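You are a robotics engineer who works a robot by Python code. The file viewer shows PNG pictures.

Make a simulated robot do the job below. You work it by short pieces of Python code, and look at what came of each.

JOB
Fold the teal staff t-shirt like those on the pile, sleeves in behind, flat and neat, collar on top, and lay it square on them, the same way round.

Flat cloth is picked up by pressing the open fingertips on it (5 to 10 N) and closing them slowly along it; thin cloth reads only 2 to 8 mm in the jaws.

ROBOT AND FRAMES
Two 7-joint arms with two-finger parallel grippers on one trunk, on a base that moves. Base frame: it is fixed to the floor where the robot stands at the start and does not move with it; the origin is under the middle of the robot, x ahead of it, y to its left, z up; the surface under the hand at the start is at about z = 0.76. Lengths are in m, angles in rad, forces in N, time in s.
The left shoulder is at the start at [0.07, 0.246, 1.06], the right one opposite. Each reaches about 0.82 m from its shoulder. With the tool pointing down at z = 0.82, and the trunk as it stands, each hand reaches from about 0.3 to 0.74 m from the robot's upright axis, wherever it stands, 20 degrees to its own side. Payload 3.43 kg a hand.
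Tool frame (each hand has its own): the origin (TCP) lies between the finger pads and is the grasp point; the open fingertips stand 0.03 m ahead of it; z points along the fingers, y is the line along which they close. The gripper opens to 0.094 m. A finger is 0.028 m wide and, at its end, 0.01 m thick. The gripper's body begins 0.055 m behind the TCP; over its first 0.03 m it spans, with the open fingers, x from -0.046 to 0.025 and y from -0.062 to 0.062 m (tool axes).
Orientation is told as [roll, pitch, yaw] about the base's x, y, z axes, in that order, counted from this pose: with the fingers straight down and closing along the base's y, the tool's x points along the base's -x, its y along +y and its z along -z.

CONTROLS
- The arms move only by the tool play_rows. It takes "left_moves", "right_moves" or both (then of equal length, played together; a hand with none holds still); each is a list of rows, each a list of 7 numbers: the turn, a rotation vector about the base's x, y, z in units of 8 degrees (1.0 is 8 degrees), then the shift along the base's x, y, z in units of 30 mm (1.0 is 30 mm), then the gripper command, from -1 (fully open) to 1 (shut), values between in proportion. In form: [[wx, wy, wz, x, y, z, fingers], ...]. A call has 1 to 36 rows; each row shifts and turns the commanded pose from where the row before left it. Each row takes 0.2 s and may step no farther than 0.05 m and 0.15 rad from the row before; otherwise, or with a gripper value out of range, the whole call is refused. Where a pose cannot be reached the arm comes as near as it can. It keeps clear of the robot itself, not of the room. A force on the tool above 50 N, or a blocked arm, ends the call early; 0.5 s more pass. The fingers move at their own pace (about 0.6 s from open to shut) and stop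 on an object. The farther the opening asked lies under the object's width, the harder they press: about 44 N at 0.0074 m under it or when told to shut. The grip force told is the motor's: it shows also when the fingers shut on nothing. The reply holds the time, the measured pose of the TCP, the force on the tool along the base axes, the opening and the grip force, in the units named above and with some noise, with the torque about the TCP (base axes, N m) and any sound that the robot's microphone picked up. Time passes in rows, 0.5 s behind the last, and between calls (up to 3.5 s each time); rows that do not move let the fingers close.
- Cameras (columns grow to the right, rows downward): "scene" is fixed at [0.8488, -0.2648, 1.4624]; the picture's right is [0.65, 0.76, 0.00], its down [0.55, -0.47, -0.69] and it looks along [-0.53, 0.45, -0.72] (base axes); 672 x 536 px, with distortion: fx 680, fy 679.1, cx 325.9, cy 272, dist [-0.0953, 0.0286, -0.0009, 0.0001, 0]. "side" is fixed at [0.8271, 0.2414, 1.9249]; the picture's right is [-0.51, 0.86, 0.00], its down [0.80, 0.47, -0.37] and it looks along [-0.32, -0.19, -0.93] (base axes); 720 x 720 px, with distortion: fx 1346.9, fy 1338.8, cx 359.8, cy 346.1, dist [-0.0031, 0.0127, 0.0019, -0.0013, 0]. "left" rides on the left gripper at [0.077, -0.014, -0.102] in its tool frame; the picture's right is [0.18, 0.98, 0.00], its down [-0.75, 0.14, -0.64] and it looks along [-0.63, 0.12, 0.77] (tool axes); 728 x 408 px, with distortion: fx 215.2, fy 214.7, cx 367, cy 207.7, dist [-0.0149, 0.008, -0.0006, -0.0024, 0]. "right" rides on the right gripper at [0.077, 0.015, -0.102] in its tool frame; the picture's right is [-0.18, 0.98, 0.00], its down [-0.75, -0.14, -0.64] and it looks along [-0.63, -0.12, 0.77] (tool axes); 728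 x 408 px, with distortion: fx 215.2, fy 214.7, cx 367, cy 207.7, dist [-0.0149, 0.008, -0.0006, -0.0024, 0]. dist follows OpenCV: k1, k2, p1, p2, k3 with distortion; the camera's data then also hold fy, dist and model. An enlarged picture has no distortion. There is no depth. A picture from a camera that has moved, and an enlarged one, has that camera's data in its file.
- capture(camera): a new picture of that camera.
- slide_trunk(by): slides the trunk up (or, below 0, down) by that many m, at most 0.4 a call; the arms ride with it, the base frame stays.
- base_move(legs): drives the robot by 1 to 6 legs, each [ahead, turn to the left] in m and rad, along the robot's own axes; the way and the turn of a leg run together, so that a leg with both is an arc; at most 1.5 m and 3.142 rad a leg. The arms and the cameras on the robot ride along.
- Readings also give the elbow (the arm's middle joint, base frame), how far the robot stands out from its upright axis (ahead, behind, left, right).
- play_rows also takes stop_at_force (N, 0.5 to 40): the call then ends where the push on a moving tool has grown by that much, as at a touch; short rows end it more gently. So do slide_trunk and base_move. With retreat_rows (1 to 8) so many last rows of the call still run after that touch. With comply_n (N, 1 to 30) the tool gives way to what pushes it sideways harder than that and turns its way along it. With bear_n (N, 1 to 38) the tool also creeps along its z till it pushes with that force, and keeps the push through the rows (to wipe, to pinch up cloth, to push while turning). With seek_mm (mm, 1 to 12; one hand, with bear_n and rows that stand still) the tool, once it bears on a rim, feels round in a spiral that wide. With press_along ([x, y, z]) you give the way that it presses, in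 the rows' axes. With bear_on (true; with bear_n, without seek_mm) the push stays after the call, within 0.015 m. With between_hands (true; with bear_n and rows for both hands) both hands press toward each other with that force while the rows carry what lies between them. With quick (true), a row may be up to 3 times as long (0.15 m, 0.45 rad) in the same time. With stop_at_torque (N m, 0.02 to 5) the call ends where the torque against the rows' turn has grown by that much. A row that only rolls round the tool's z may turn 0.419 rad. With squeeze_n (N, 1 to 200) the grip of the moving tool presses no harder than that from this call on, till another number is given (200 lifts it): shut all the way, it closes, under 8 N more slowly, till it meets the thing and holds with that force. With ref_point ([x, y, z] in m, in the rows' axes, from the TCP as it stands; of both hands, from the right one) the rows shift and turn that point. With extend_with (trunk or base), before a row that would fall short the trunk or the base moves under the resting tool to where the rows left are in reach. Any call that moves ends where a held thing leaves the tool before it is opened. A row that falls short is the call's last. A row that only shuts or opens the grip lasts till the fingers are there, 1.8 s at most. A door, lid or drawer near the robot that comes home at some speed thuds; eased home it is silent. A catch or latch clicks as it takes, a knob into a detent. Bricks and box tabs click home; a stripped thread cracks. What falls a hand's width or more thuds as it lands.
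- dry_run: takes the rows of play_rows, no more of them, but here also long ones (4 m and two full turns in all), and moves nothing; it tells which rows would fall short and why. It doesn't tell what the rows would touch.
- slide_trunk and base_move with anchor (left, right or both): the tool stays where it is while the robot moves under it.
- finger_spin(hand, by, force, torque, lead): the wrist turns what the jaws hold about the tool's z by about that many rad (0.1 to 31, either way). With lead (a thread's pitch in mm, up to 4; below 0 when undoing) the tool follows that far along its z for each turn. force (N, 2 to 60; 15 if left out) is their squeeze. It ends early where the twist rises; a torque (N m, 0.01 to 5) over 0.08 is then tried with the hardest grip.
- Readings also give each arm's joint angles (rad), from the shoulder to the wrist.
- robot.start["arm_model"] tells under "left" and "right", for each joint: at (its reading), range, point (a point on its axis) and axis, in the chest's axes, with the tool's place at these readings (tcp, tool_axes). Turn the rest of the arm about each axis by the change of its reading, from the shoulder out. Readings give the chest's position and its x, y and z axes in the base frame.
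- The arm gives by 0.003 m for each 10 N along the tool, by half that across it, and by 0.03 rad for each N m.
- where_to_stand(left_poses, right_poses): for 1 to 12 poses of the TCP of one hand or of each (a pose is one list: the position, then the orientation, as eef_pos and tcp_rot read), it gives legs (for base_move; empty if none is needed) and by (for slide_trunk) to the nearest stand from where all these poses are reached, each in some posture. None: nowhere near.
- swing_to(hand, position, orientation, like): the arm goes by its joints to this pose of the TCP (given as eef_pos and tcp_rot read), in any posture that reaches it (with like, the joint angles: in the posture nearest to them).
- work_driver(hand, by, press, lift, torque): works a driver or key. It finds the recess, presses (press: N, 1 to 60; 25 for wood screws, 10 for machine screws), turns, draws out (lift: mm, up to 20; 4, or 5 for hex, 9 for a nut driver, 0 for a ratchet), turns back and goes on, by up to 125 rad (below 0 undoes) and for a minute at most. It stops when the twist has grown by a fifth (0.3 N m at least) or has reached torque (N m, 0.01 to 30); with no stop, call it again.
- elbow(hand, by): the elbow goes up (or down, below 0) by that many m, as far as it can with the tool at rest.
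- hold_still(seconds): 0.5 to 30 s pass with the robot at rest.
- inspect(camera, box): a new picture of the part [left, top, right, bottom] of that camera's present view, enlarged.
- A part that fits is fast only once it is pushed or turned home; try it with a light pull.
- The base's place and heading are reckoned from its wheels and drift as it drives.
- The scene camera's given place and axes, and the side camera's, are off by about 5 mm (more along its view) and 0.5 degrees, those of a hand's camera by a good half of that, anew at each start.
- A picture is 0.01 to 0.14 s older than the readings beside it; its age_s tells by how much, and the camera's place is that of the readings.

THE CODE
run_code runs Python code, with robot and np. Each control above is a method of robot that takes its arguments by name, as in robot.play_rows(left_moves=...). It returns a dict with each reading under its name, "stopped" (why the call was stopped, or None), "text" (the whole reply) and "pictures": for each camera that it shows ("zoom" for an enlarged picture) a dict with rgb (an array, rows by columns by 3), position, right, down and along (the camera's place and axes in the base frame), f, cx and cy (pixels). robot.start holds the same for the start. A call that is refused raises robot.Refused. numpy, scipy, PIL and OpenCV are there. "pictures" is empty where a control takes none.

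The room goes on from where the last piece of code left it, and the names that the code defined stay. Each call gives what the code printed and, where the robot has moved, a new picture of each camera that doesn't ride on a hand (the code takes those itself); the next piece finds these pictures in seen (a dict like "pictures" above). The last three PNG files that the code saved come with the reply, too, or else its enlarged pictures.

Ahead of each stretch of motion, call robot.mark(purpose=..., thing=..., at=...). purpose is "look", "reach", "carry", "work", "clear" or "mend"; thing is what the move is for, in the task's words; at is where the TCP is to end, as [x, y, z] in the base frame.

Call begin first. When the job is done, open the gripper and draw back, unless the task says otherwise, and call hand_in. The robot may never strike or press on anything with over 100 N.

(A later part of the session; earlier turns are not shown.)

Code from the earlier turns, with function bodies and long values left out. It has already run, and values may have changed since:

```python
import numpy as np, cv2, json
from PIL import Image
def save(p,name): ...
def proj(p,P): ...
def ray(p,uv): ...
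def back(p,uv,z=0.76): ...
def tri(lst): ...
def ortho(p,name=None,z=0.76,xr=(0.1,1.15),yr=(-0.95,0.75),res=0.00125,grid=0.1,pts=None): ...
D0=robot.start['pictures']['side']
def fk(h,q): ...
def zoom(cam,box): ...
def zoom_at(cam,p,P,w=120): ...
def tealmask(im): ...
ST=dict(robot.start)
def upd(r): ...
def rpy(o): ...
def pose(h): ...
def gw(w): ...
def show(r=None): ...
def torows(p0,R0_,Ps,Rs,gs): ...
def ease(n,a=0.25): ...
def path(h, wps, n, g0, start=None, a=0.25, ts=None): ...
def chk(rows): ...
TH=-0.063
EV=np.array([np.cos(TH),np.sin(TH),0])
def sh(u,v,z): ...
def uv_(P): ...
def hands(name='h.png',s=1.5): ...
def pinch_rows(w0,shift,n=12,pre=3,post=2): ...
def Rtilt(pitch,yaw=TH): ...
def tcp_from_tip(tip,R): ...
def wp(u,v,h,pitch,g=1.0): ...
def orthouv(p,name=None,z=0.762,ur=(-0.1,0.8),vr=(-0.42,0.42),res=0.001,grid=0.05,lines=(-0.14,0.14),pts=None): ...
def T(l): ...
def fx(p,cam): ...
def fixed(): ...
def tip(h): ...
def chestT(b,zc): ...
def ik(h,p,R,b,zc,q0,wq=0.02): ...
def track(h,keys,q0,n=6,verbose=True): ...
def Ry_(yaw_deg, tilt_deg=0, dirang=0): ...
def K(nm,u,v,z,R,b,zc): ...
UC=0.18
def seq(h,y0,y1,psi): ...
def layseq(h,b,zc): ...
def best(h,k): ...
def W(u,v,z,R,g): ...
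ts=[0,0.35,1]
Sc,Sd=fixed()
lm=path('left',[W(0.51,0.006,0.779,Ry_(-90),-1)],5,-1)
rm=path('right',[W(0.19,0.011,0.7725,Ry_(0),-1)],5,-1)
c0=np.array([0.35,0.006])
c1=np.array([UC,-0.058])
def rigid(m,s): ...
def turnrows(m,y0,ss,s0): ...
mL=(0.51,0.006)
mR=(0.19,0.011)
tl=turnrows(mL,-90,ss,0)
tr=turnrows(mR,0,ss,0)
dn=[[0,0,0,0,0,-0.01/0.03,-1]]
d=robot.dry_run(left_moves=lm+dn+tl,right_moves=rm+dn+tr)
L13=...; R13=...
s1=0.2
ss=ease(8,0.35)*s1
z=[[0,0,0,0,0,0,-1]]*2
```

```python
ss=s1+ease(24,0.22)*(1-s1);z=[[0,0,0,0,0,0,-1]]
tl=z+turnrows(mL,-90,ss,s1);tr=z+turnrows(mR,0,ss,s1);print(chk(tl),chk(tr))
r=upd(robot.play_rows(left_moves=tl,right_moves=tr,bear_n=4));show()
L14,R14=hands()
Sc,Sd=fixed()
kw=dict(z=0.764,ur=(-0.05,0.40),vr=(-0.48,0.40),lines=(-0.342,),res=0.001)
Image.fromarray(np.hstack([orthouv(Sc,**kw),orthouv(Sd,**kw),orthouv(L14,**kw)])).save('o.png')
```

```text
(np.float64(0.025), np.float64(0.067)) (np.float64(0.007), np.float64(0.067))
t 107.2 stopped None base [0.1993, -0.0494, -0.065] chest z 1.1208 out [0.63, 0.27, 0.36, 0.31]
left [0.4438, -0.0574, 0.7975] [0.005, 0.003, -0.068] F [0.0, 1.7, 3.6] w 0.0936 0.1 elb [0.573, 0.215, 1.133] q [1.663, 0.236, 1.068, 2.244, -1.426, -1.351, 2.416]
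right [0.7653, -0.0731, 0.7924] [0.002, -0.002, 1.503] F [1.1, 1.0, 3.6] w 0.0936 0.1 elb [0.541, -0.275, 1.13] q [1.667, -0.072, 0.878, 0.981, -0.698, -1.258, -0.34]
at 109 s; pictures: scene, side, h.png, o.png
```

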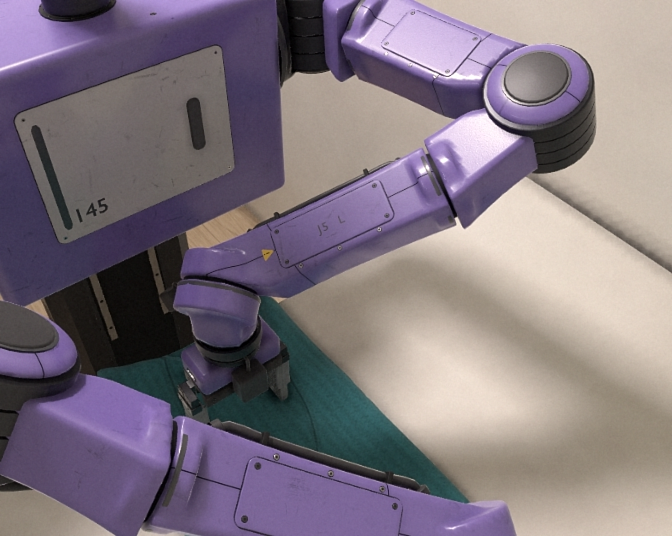

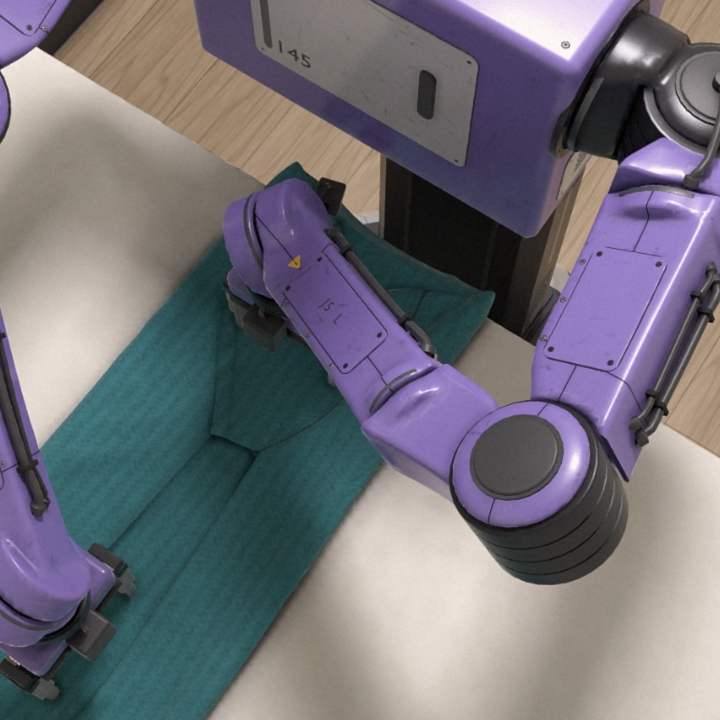

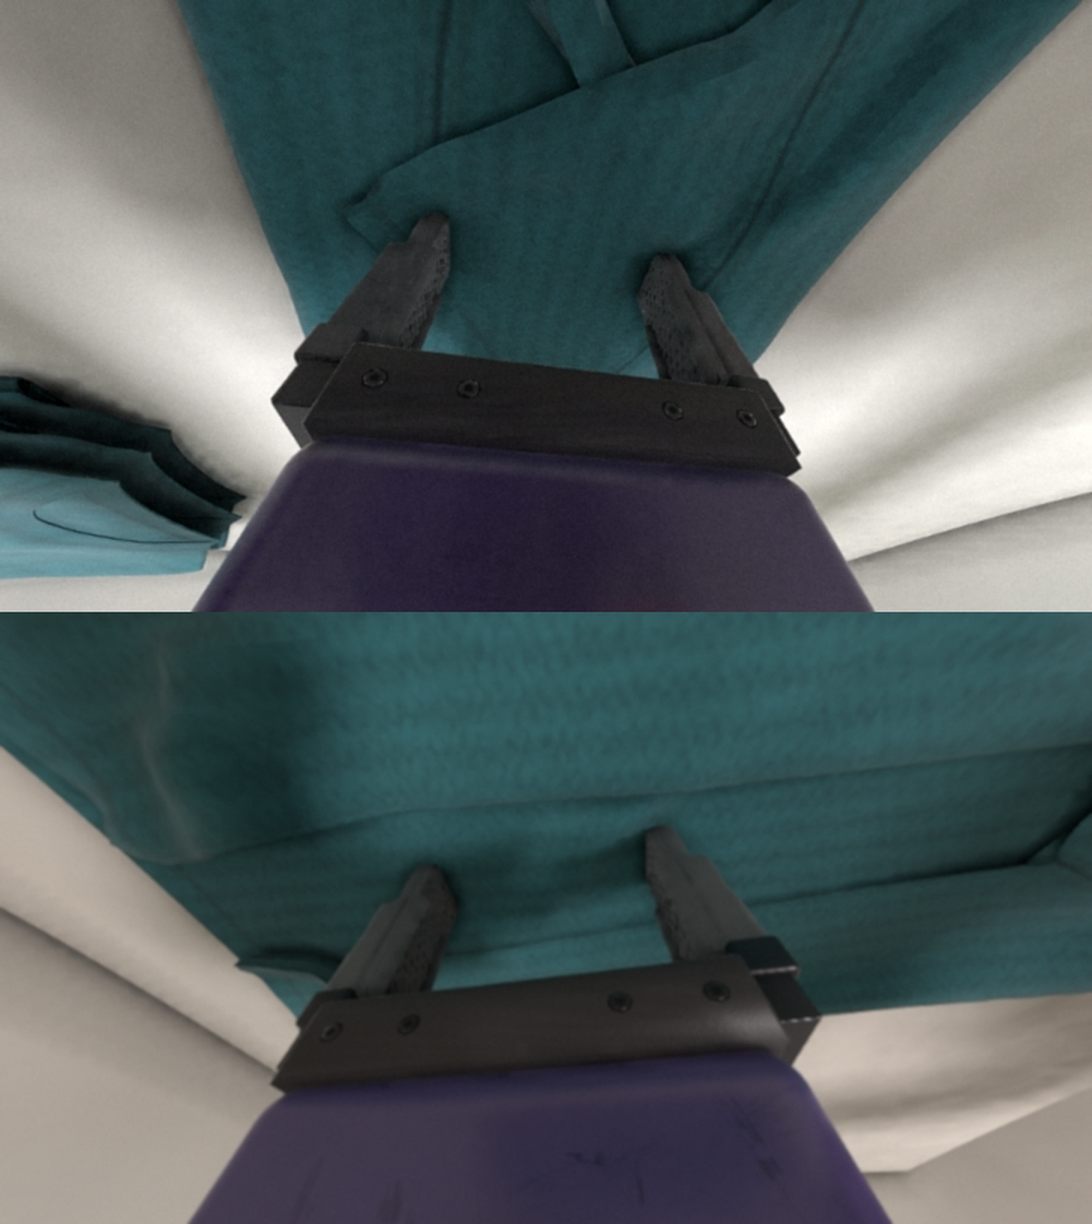

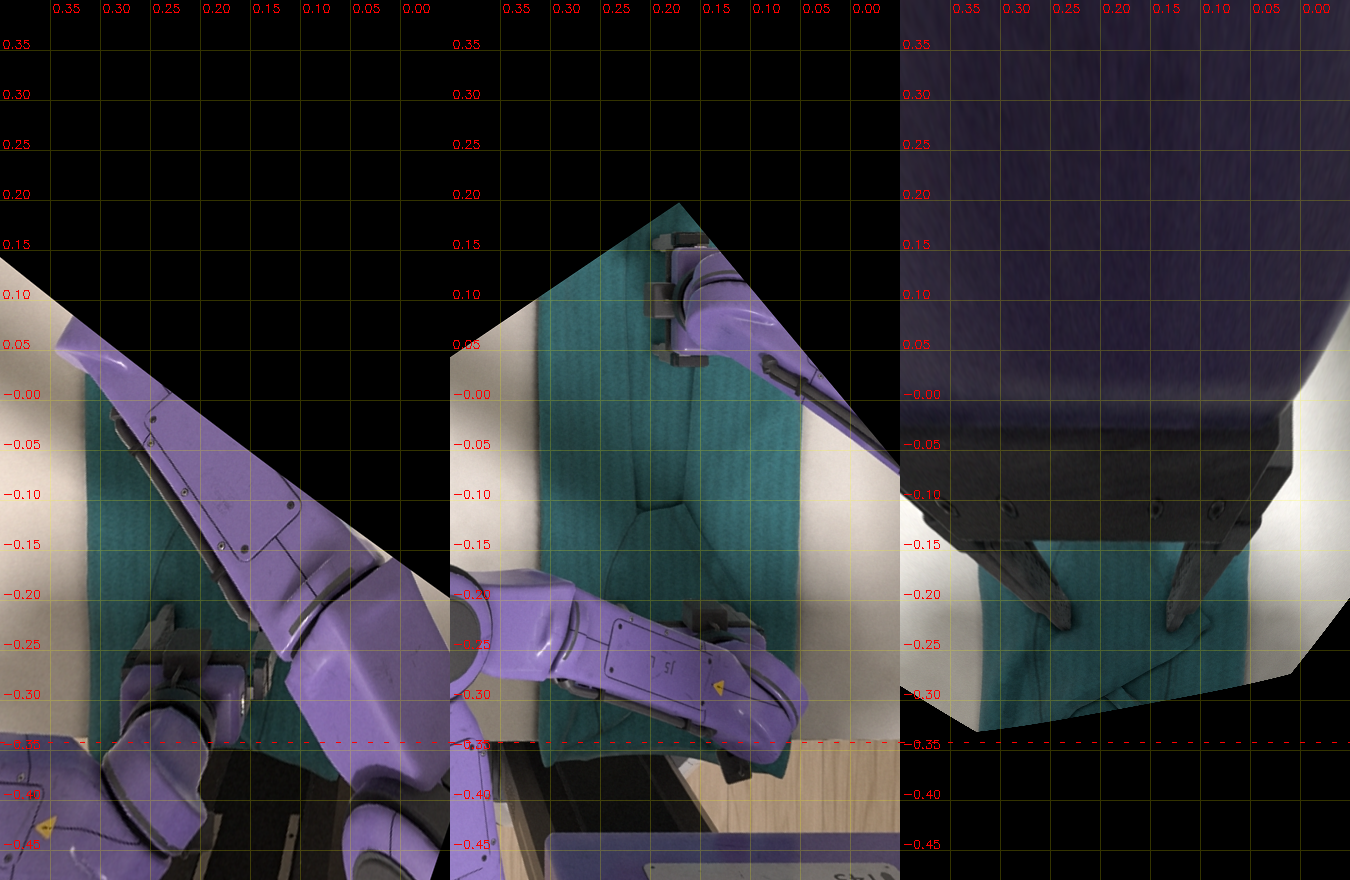

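```python
g5=gw(0.056)
robot.mark(purpose='reach',thing='teal t-shirt, hem corners of the strip',at=[float(x) for x in sh(0.275,0.247,0.797)])
ts=[0,0.16,0.55,1]
lm=path('left',[W(0.185,-0.205,0.81,Ry_(-8),-1),W(0.27,-0.03,0.86,Ry_(-52),gw(0.07)),W(0.28,0.165,0.84,Ry_(-90),g5)],20,-1,ts=ts,a=0.2)
rm=path('right',[W(0.178,0.105,0.805,Ry_(90),-1),W(0.11,0.14,0.845,Ry_(90),gw(0.07)),W(0.088,0.165,0.84,Ry_(90),g5)],20,-1,ts=ts,a=0.2)
print(chk(lm),chk(rm));d=robot.dry_run(left_moves=lm,right_moves=rm);print(d['text'])
if 'fall short' not in d['text'] and chk(lm)[1]<0.149:
    r=upd(robot.play_rows(left_moves=lm,right_moves=rm));show()
    r=upd(robot.base_move(legs=[[0.08,0]]));show()
    L15,R15=hands()
    kw=dict(z=0.765,ur=(0.0,0.38),vr=(0.05,0.40),lines=(),res=0.0006,grid=0.02)
    Image.fromarray(np.hstack([orthouv(L15,**kw),orthouv(R15,**kw)])).save('o.png')
```

```text
(np.float64(0.04), np.float64(0.123)) (np.float64(0.017), np.float64(0.002))
every row is in reach
t 113.3 stopped None base [0.1993, -0.0494, -0.065] chest z 1.1227 out [0.69, 0.27, 0.36, 0.34]
left [0.8343, 0.0157, 0.8683] [-0.007, 0.002, -1.63] F [-0.3, 0.0, 0.1] w 0.0576 0.1 elb [0.572, 0.22, 1.096] q [1.485, 0.262, 1.515, 0.942, -1.044, -1.766, -0.335]
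right [0.8205, -0.1751, 0.8682] [-0.005, 0.002, 1.513] F [0.4, -0.6, 0.4] w 0.0556 0.1 elb [0.538, -0.327, 1.161] q [1.766, 0.11, 0.908, 0.925, -0.593, -1.431, -0.525]
t 115.1 stopped None base [0.2747, -0.0509, -0.064] chest z 1.1228 out [0.69, 0.27, 0.36, 0.33]
left [0.9108, 0.0109, 0.8701] [-0.004, 0.002, -1.63] F [0.1, 0.4, 0.3] w 0.0576 0.1 elb [0.65, 0.215, 1.097] q [1.485, 0.264, 1.515, 0.944, -1.044, -1.765, -0.333]
right [0.8976, -0.1799, 0.8702] [-0.004, 0.003, 1.513] F [0.5, -0.2, 0.2] w 0.0556 0.1 elb [0.617, -0.331, 1.16] q [1.763, 0.106, 0.909, 0.913, -0.586, -1.442, -0.527]
at 115 s; pictures: scene, side, h.png, o.png
```

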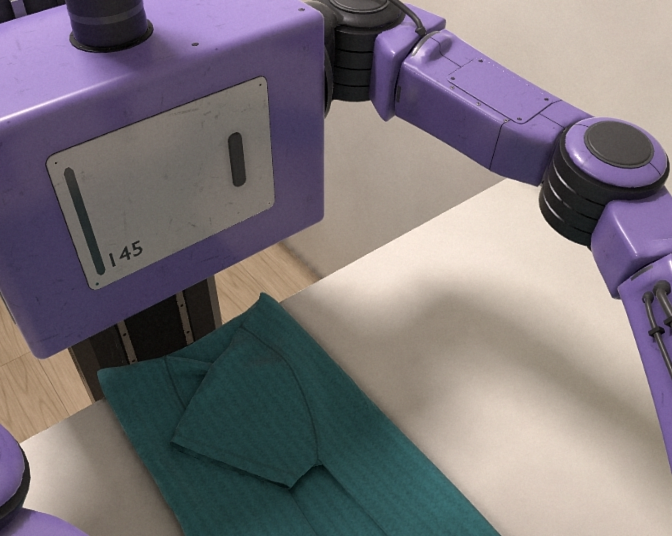

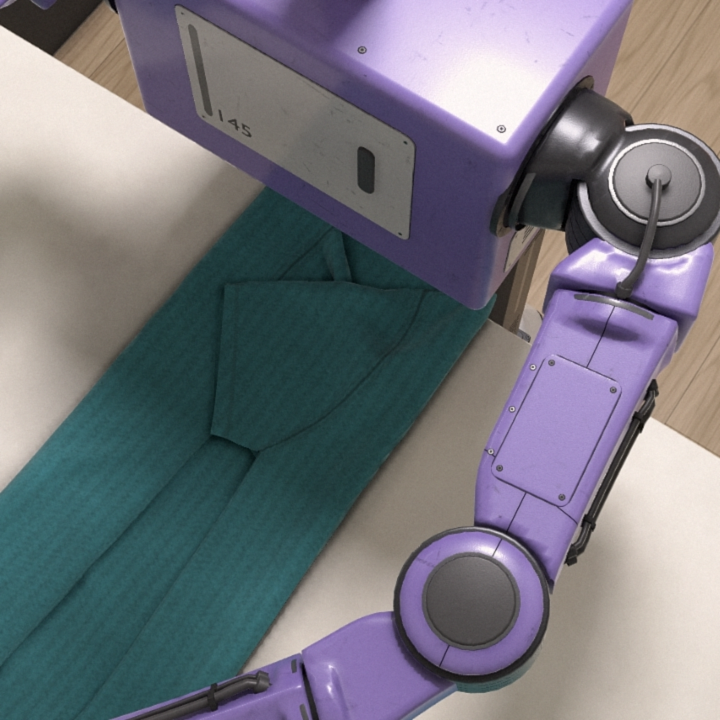

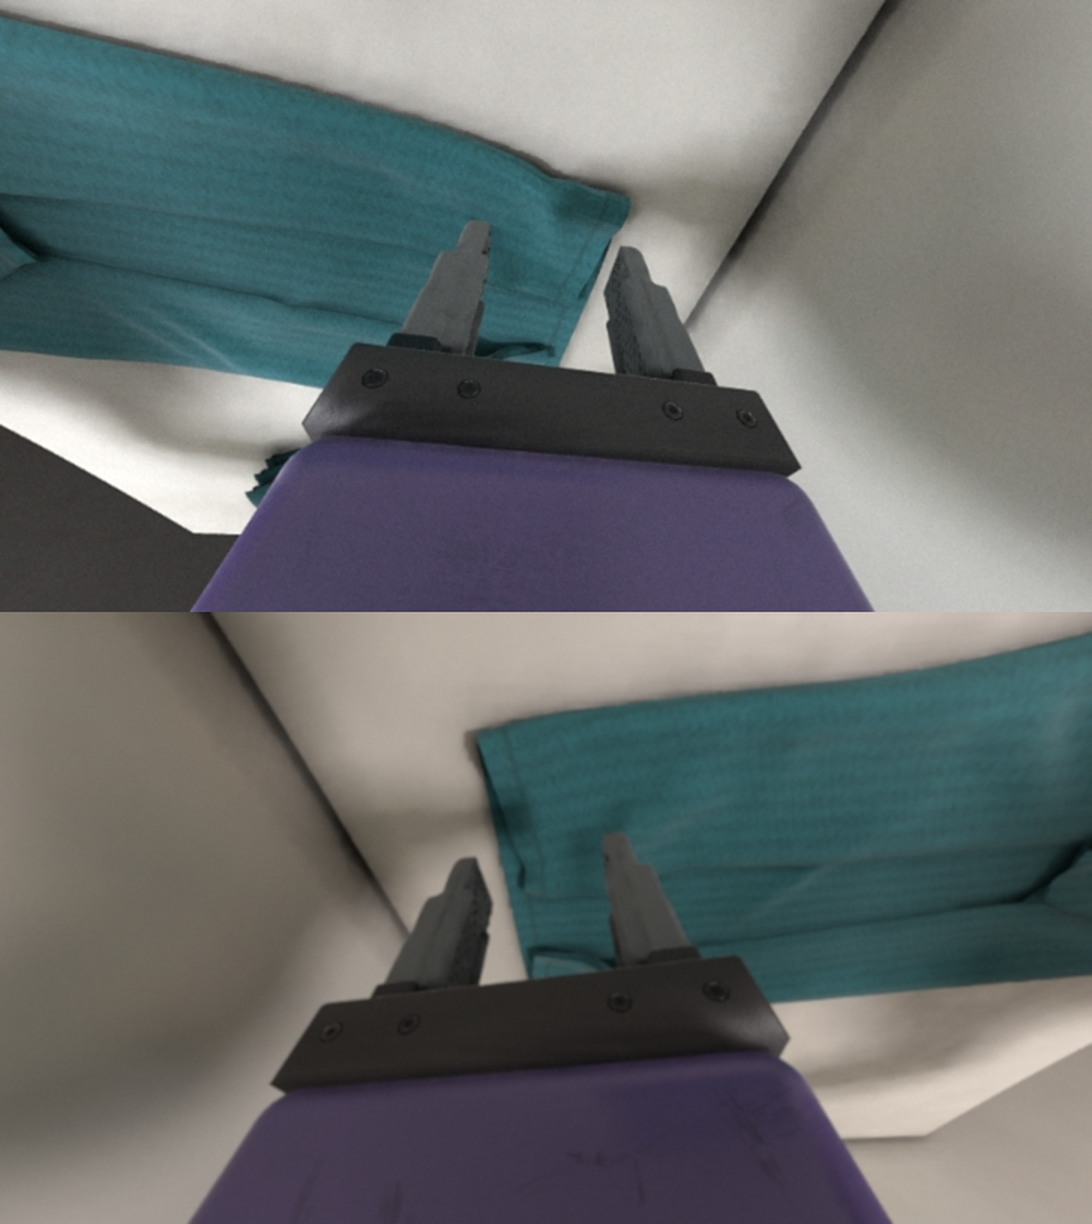

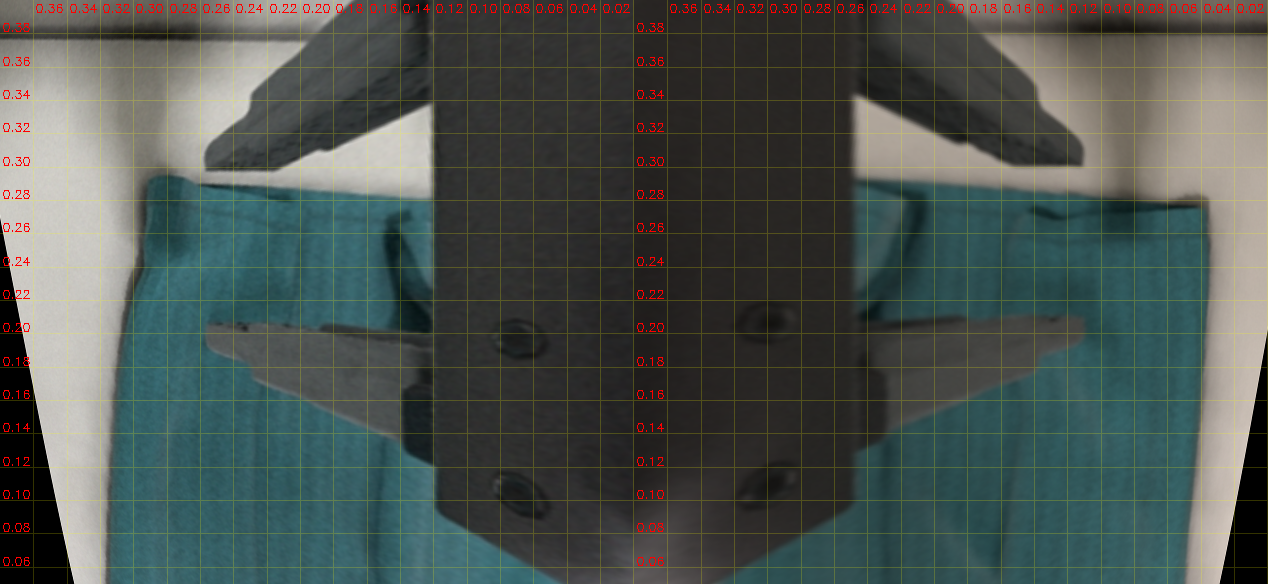

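```python
lm=path('left',[W(0.262,0.245,0.80,Ry_(-93),g5),W(0.259,0.245,0.776,Ry_(-93),g5)],6,g5)
rm=path('right',[W(0.077,0.231,0.80,Ry_(87),g5),W(0.075,0.230,0.776,Ry_(87),g5)],6,g5)
dn=[[0,0,0,0,0,-0.012/0.03,g5]]
d=robot.dry_run(left_moves=lm+dn,right_moves=rm+dn);print(d['text'])
if 'fall short' not in d['text']:
    r=upd(robot.play_rows(left_moves=lm,right_moves=rm));show()
    r=upd(robot.play_rows(left_moves=[[0,0,0,0,0,-0.003/0.03,g5]]*6,right_moves=[[0,0,0,0,0,-0.003/0.03,g5]]*6,stop_at_force=3.5));show()
    L15,R15=hands()
```

```text
every row is in reach
t 117.1 stopped None base [0.2748, -0.051, -0.064] chest z 1.1227 out [0.69, 0.27, 0.33, 0.34]
left [0.9138, -0.0091, 0.8045] [-0.002, 0.0, -1.686] F [0.6, -0.7, 0.7] w 0.0556 0.0 elb [0.648, 0.182, 1.068] q [1.393, 0.148, 1.463, 0.782, -1.117, -1.616, -0.492]
right [0.8869, -0.1912, 0.804] [0.002, 0.005, 1.457] F [0.6, -0.3, 0.1] w 0.0556 0.1 elb [0.619, -0.335, 1.136] q [1.682, 0.117, 0.84, 0.944, -0.651, -1.285, -0.52]
t 118.7 stopped stopped in row 6 (left hand): the force on the tool changed by as much as was asked; the commanded pose now lies on the row's line, as far along as the tool got base [0.2748, -0.051, -0.064] chest z 1.1227 out [0.69, 0.27, 0.33, 0.34]
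left [0.9137, -0.009, 0.7962] [0.0, 0.002, -1.686] F [1.0, -0.4, 2.5] w 0.0556 0.1 elb [0.647, 0.178, 1.065] q [1.382, 0.134, 1.449, 0.759, -1.122, -1.593, -0.51]
right [0.8865, -0.1914, 0.796] [0.0, 0.005, 1.457] F [0.9, -0.4, 1.5] w 0.0556 0.1 elb [0.619, -0.333, 1.13] q [1.665, 0.108, 0.831, 0.929, -0.654, -1.271, -0.531]
at 119 s; pictures: scene, side, h.png
```

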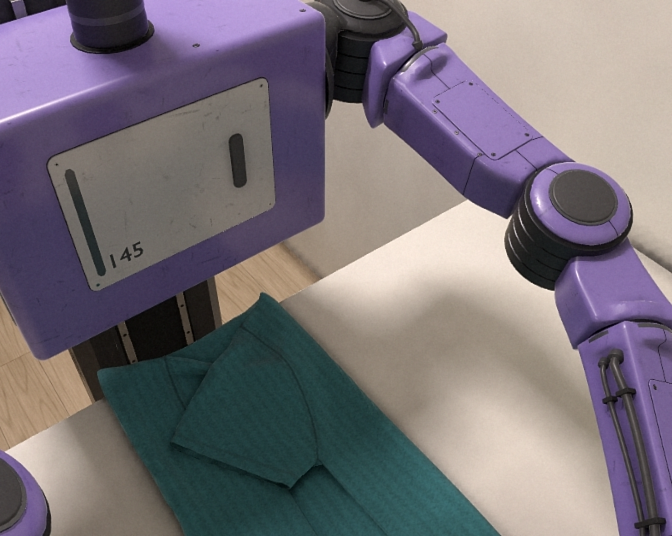

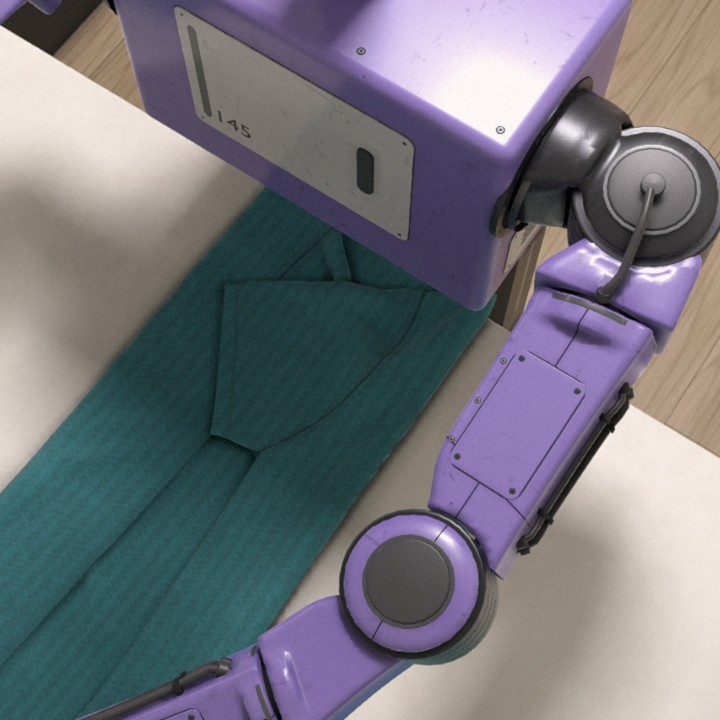

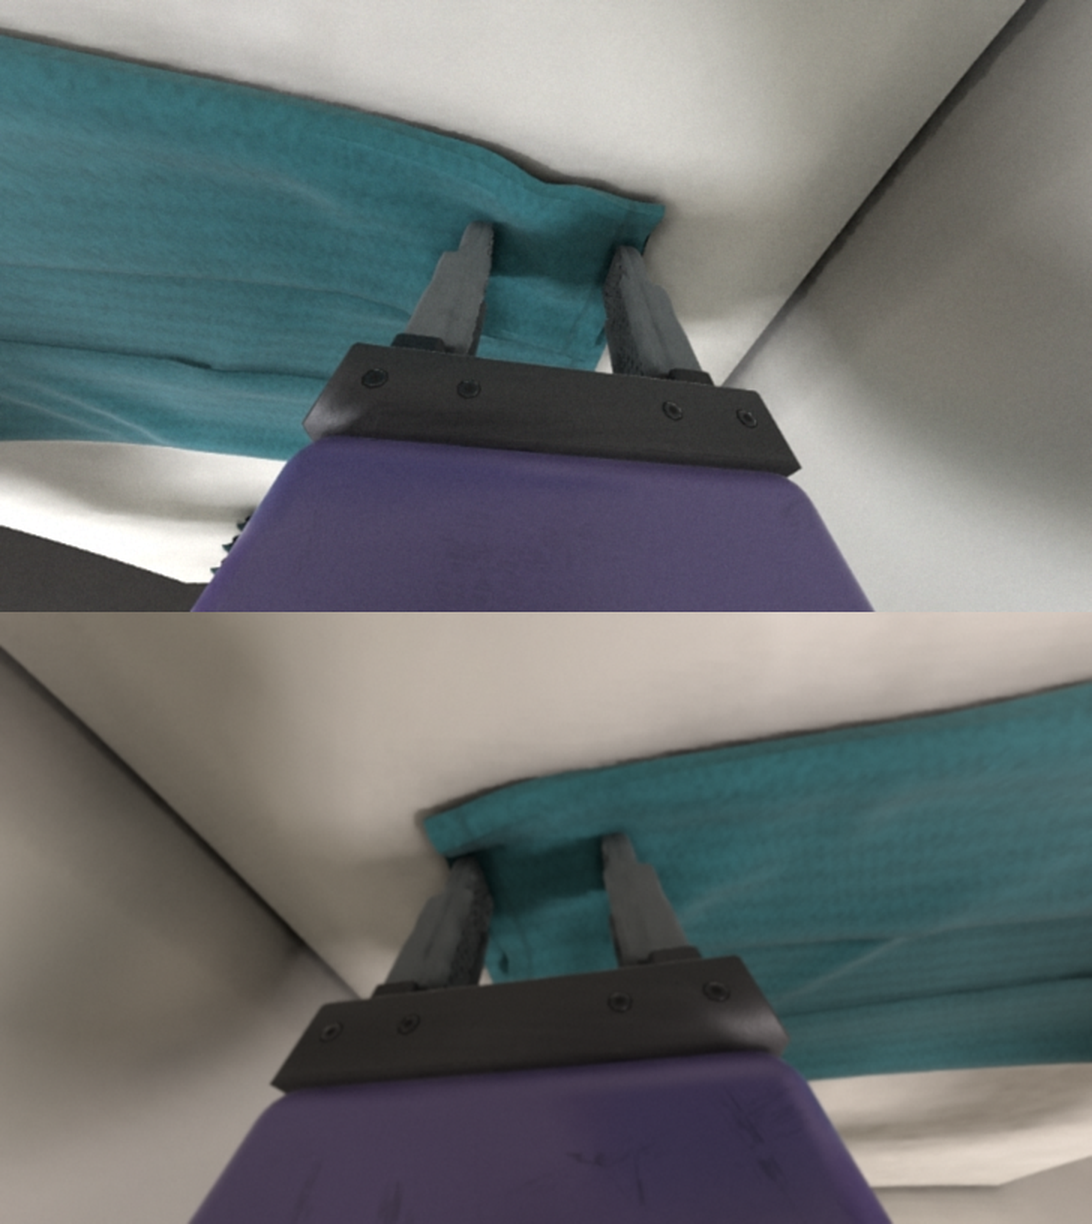

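```python
r=upd(robot.play_rows(left_moves=pinch_rows(0.0556,-EV*0.023,n=12),right_moves=pinch_rows(0.0556,-EV*0.023,n=12),bear_n=7));show()
L16,R16=hands()
a=zoom('left',[270,90,490,215]);b=zoom('right',[250,90,470,215]);Image.fromarray(np.hstack([a['rgb'],b['rgb']])).save('z.png')
```

```text
t 127.2 stopped None base [0.2748, -0.051, -0.064] chest z 1.1227 out [0.67, 0.27, 0.36, 0.35]
left [0.8909, -0.0082, 0.7948] [0.005, -0.002, -1.682] F [2.7, -0.1, 7.8] w 0.006 21.5 elb [0.647, 0.206, 1.071] q [1.408, 0.232, 1.4, 0.965, -1.129, -1.555, -0.412]
right [0.8645, -0.1902, 0.7958] [-0.002, 0.0, 1.456] F [2.9, 0.4, 7.3] w 0.0084 26.8 elb [0.617, -0.346, 1.148] q [1.731, 0.154, 0.792, 1.094, -0.686, -1.19, -0.48]
at 127 s; pictures: scene, side, h.png, z.png
```

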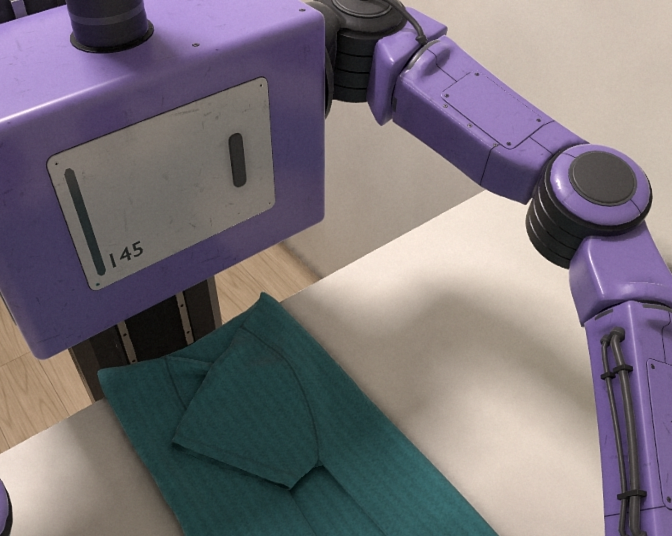

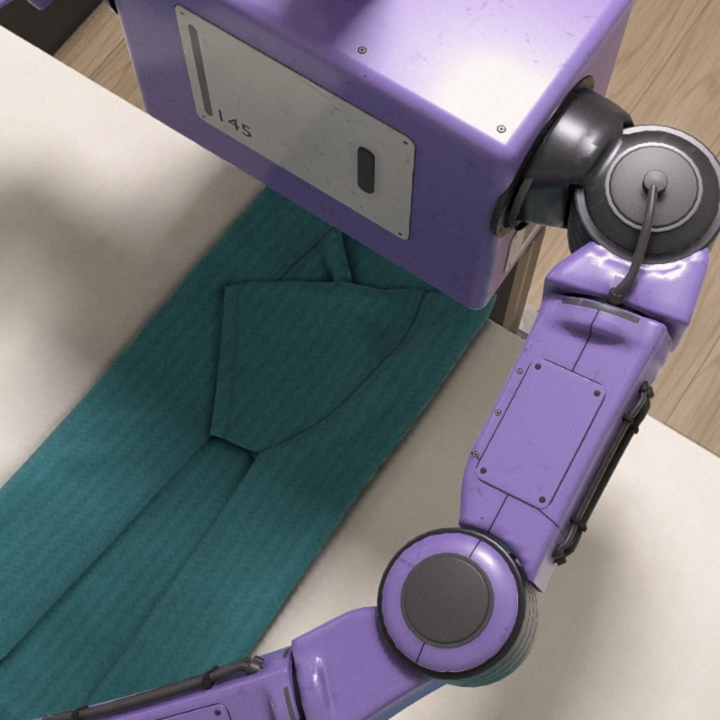

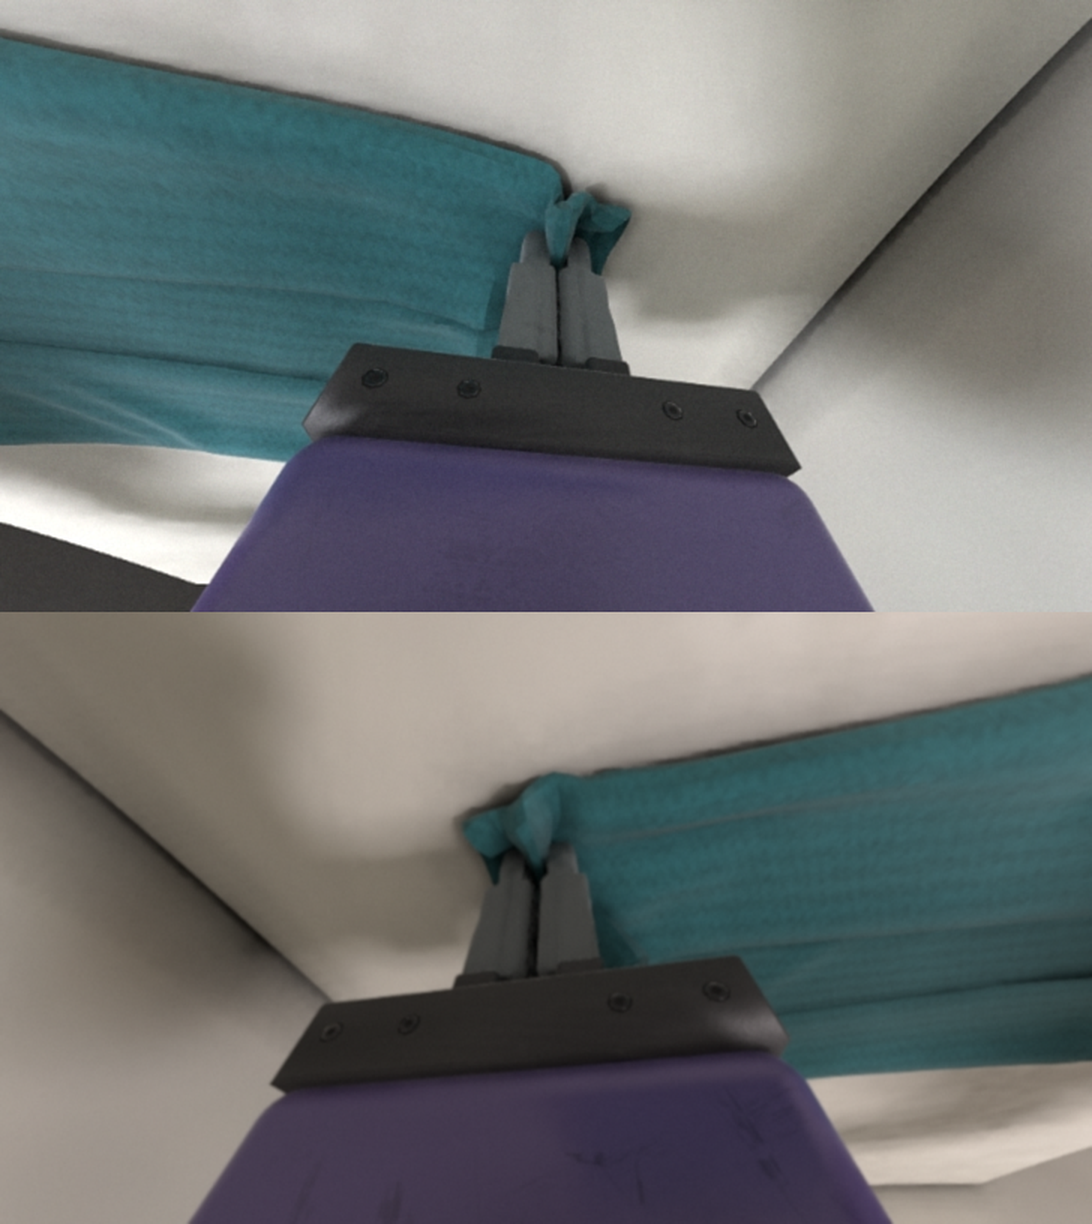

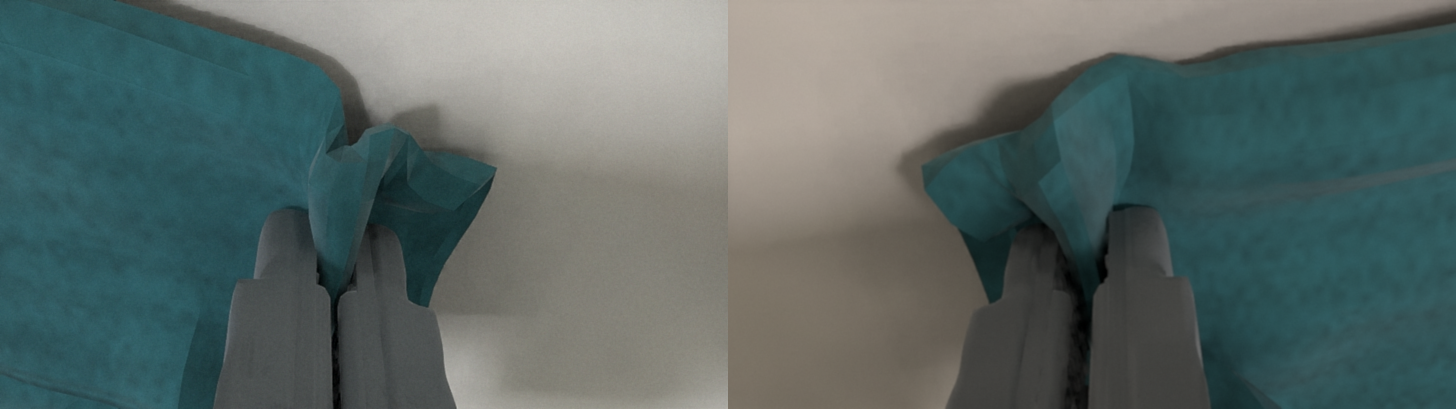

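```python
print(uv_(tip('left')),uv_(tip('right')))
UL,UR=0.276,0.094
def hw(h,v,hh,tilt,du=0,g=1.0,dy=0):
    return W((UL if h=='left' else UR)+du,v,0.766+hh,Ry_((-90 if h=='left' else 90)+dy,tilt,0),g)
ts=[0,0.25,0.62,1]
lm=path('left',[hw('left',0.185,0.058,2,-0.016,dy=-2),hw('left',0.085,0.155,8,-0.008,dy=-1),hw('left',-0.02,0.237,15)],18,1.0,ts=ts)
rm=path('right',[hw('right',0.174,0.058,2,-0.016,dy=-2),hw('right',0.079,0.155,8,-0.008,dy=-1),hw('right',-0.02,0.237,15)],18,1.0,ts=ts)
print(chk(lm),chk(rm));d=robot.dry_run(left_moves=lm,right_moves=rm);print(d['text'])
b1=ST['robot x, y, heading']
def back_(b,d): return [b[0]-d*np.cos(b[2]),b[1]-d*np.sin(b[2]),b[2]]
for dd,zc in((0.33,1.12),(0.33,1.19)):
  for h in('left','right'):
    p,R=pose(h);b2=back_(b1,dd);b3=back_(b1,dd+0.08)
    keys=[('now',p,R,b1,1.12),('apex',*hw(h,-0.02,0.237,15)[:2],b1,1.12),('backed',*hw(h,-0.02,0.237,15)[:2],b2,zc),('mid',*hw(h,-0.18,0.13,42)[:2],b2,zc),('down',*hw(h,-0.303,0.03,60)[:2],b2,zc),('out',*hw(h,-0.42,0.04,65)[:2],b3,zc),('grip',*hw(h,-0.35,-0.003,65)[:2],b3,zc)]
    track(h,keys,ST[h+'_joint angles'])
Image.fromarray(np.hstack([ortho(robot.start['pictures']['scene'],z=0,xr=(-1.3,0.4),yr=(-0.9,0.8),res=0.0028,grid=0.2),ortho(D0,z=0,xr=(-1.3,0.4),yr=(-0.9,0.8),res=0.0028,grid=0.2)])).save('o.png')
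```

```text
(0.2584, 0.2242) (0.0751, 0.2092)
(np.float64(0.03), np.float64(0.024)) (np.float64(0.029), np.float64(0.024))
every row is in reach
l now        [ 1.41  0.22  1.4   0.96 -1.12 -1.56 -0.41] err 0.000 elb [0.65 0.21 1.07] wr [ 0.89 -0.01  0.98]
l apex       [ 2.1   0.79  1.44  2.35 -0.84 -1.79  0.52] err 0.000 elb [0.57 0.36 1.23] wr [0.59 0.03 1.22]
l backed     [ 1.76  0.18  1.51  0.81 -1.02 -1.77 -0.4 ] err 0.000 elb [0.32 0.22 1.17] wr [0.59 0.03 1.22]
l mid        [ 1.67  0.72  1.29  2.12 -1.93 -1.54  0.48] err 0.000 elb [0.28 0.36 1.14] wr [0.34 0.04 1.06]
l down       [ 1.27  0.65  1.    2.33 -2.59 -2.05  1.13] err 0.000 elb [0.27 0.35 1.03] wr [0.18 0.05 0.91]
l out        [ 1.13  0.65  0.99  2.39 -2.66 -2.29  1.23] err 0.000 elb [0.18 0.36 1.  ] wr [0.05 0.06 0.9 ]
l grip       [ 1.26  0.57  0.92  2.15 -2.73 -1.96  1.18] err 0.000 elb [0.2  0.34 1.02] wr [0.12 0.06 0.86]
r now        [ 1.74  0.16  0.79  1.1  -0.69 -1.19 -0.48] err 0.000 elb [ 0.61 -0.35  1.15] wr [ 0.86 -0.19  0.99]
r apex       [ 2.76  0.48  0.88  2.32 -0.68 -1.15  0.11] err 0.000 elb [ 0.44 -0.42  1.36] wr [ 0.58 -0.15  1.22]
r backed     [ 1.99  0.05  0.93  0.76 -0.54 -1.51 -0.56] err 0.000 elb [ 0.27 -0.29  1.22] wr [ 0.58 -0.15  1.22]
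r mid        [ 2.33  0.23  0.65  2.09 -1.87 -0.93  0.75] err 0.000 elb [ 0.22 -0.34  1.3 ] wr [ 0.33 -0.14  1.06]
r down       [ 1.88 -0.04  0.57  2.3  -2.1  -1.9   1.8 ] err 0.000 elb [ 0.28 -0.27  1.19] wr [ 0.16 -0.13  0.91]
r out        [ 1.8  -0.11  0.58  2.36 -1.9  -2.25  2.06] err 0.000 elb [ 0.21 -0.25  1.16] wr [ 0.04 -0.12  0.9 ]
r grip       [ 1.78 -0.12  0.46  2.12 -2.17 -1.9   1.86] err 0.000 elb [ 0.21 -0.25  1.15] wr [ 0.11 -0.12  0.86]
l now        [ 1.41  0.22  1.4   0.96 -1.12 -1.56 -0.41] err 0.000 elb [0.65 0.21 1.07] wr [ 0.89 -0.01  0.98]
l apex       [ 2.1   0.79  1.44  2.35 -0.84 -1.79  0.52] err 0.000 elb [0.57 0.36 1.23] wr [0.59 0.03 1.22]
l backed     [ 1.66  0.22  1.48  0.88 -1.13 -1.63 -0.41] err 0.000 elb [0.32 0.23 1.21] wr [0.59 0.03 1.22]
l mid        [ 1.52  0.68  1.23  2.05 -2.14 -1.47  0.52] err 0.000 elb [0.28 0.36 1.17] wr [0.34 0.04 1.06]
l down       [ 1.09  0.61  0.99  2.13 -2.8  -1.93  1.11] err 0.000 elb [0.25 0.34 1.06] wr [0.18 0.05 0.91]
l out        [ 0.99  0.6   0.96  2.18 -2.86 -2.14  1.21] err 0.000 elb [0.16 0.35 1.04] wr [0.05 0.06 0.9 ]
l grip       [ 1.12  0.49  0.89  1.93 -2.86 -1.87  1.23] err 0.000 elb [0.19 0.32 1.06] wr [0.12 0.06 0.86]
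r now        [ 1.74  0.16  0.79  1.1  -0.69 -1.19 -0.48] err 0.000 elb [ 0.61 -0.35  1.15] wr [ 0.86 -0.19  0.99]
r apex       [ 2.76  0.48  0.88  2.32 -0.68 -1.15  0.11] err 0.000 elb [ 0.44 -0.42  1.36] wr [ 0.58 -0.15  1.22]
r backed     [ 1.9   0.07  0.9   0.83 -0.65 -1.35 -0.57] err 0.000 elb [ 0.28 -0.29  1.27] wr [ 0.58 -0.15  1.22]
r mid        [ 2.11  0.21  0.63  2.02 -2.07 -1.    0.91] err 0.000 elb [ 0.25 -0.34  1.32] wr [ 0.33 -0.14  1.06]
r down       [ 1.58  0.04  0.54  2.11 -2.26 -1.98  1.74] err 0.000 elb [ 0.29 -0.3   1.17] wr [ 0.16 -0.13  0.91]
r out        [ 1.45  0.07  0.56  2.15 -2.17 -2.34  1.91] err 0.000 elb [ 0.2  -0.3   1.13] wr [ 0.04 -0.12  0.9 ]
r grip       [ 1.49 -0.02  0.47  1.9  -2.34 -1.94  1.77] err 0.000 elb [ 0.21 -0.27  1.14] wr [ 0.11 -0.12  0.86]
at 127 s; pictures: scene, side, o.png
```

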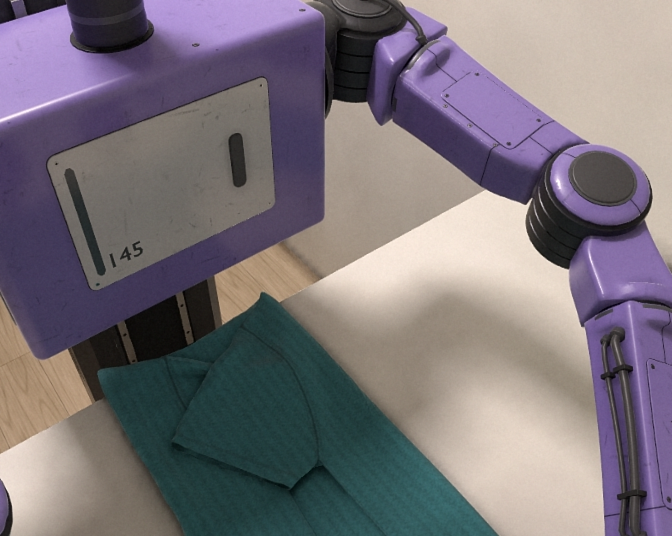

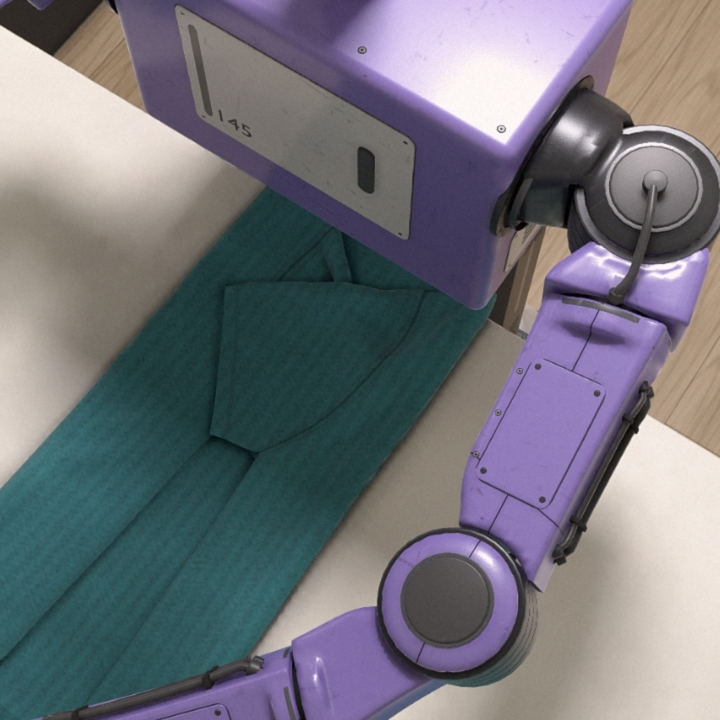

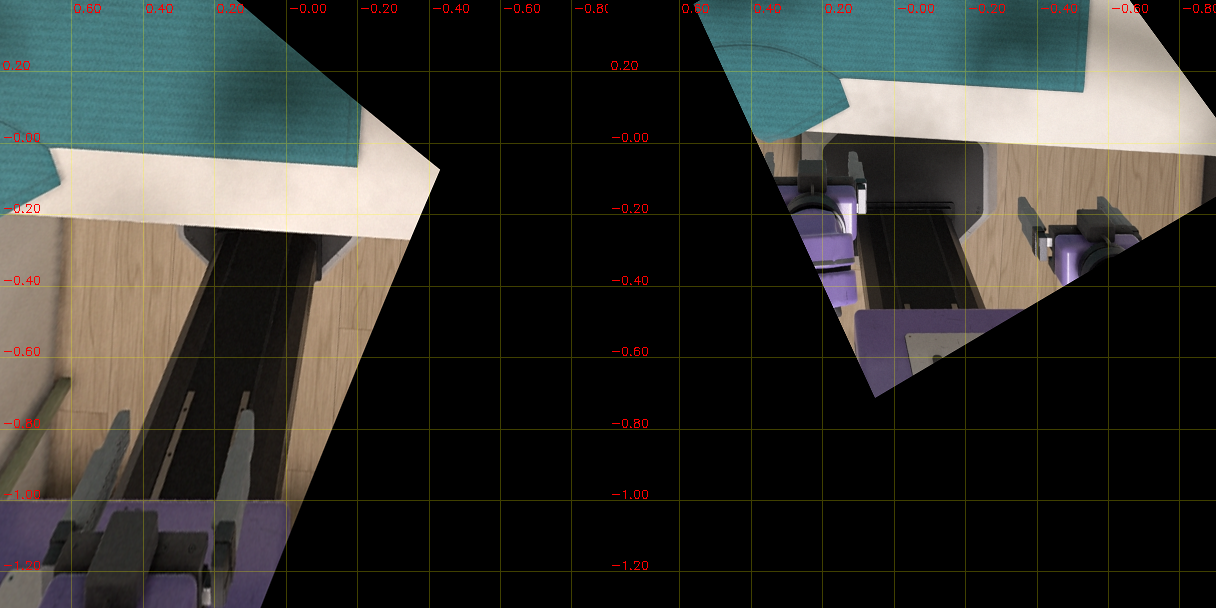

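```python
robot.mark(purpose='work',thing='teal t-shirt: fold the strip in half, hem onto the shoulders',at=[float(x) for x in hw('left',-0.303,0.03,60)[0]])
r=upd(robot.play_rows(left_moves=lm,right_moves=rm));show()
L17,R17=hands()
```

```text
t 131.4 stopped None base [0.2748, -0.051, -0.064] chest z 1.1224 out [0.39, 0.27, 0.5, 0.43]
left [0.6407, 0.0256, 1.0285] [0.251, 0.003, -1.635] F [0.1, 0.0, -0.2] w 0.0052 43.6 elb [0.568, 0.362, 1.229] q [2.093, 0.805, 1.422, 2.361, -0.852, -1.778, 0.515]
right [0.6283, -0.1565, 1.0286] [-0.257, 0.005, 1.508] F [0.2, -0.2, -0.3] w 0.008 25.2 elb [0.449, -0.424, 1.36] q [2.721, 0.475, 0.904, 2.32, -0.707, -1.164, 0.148]
at 132 s; pictures: scene, side, h.png
```

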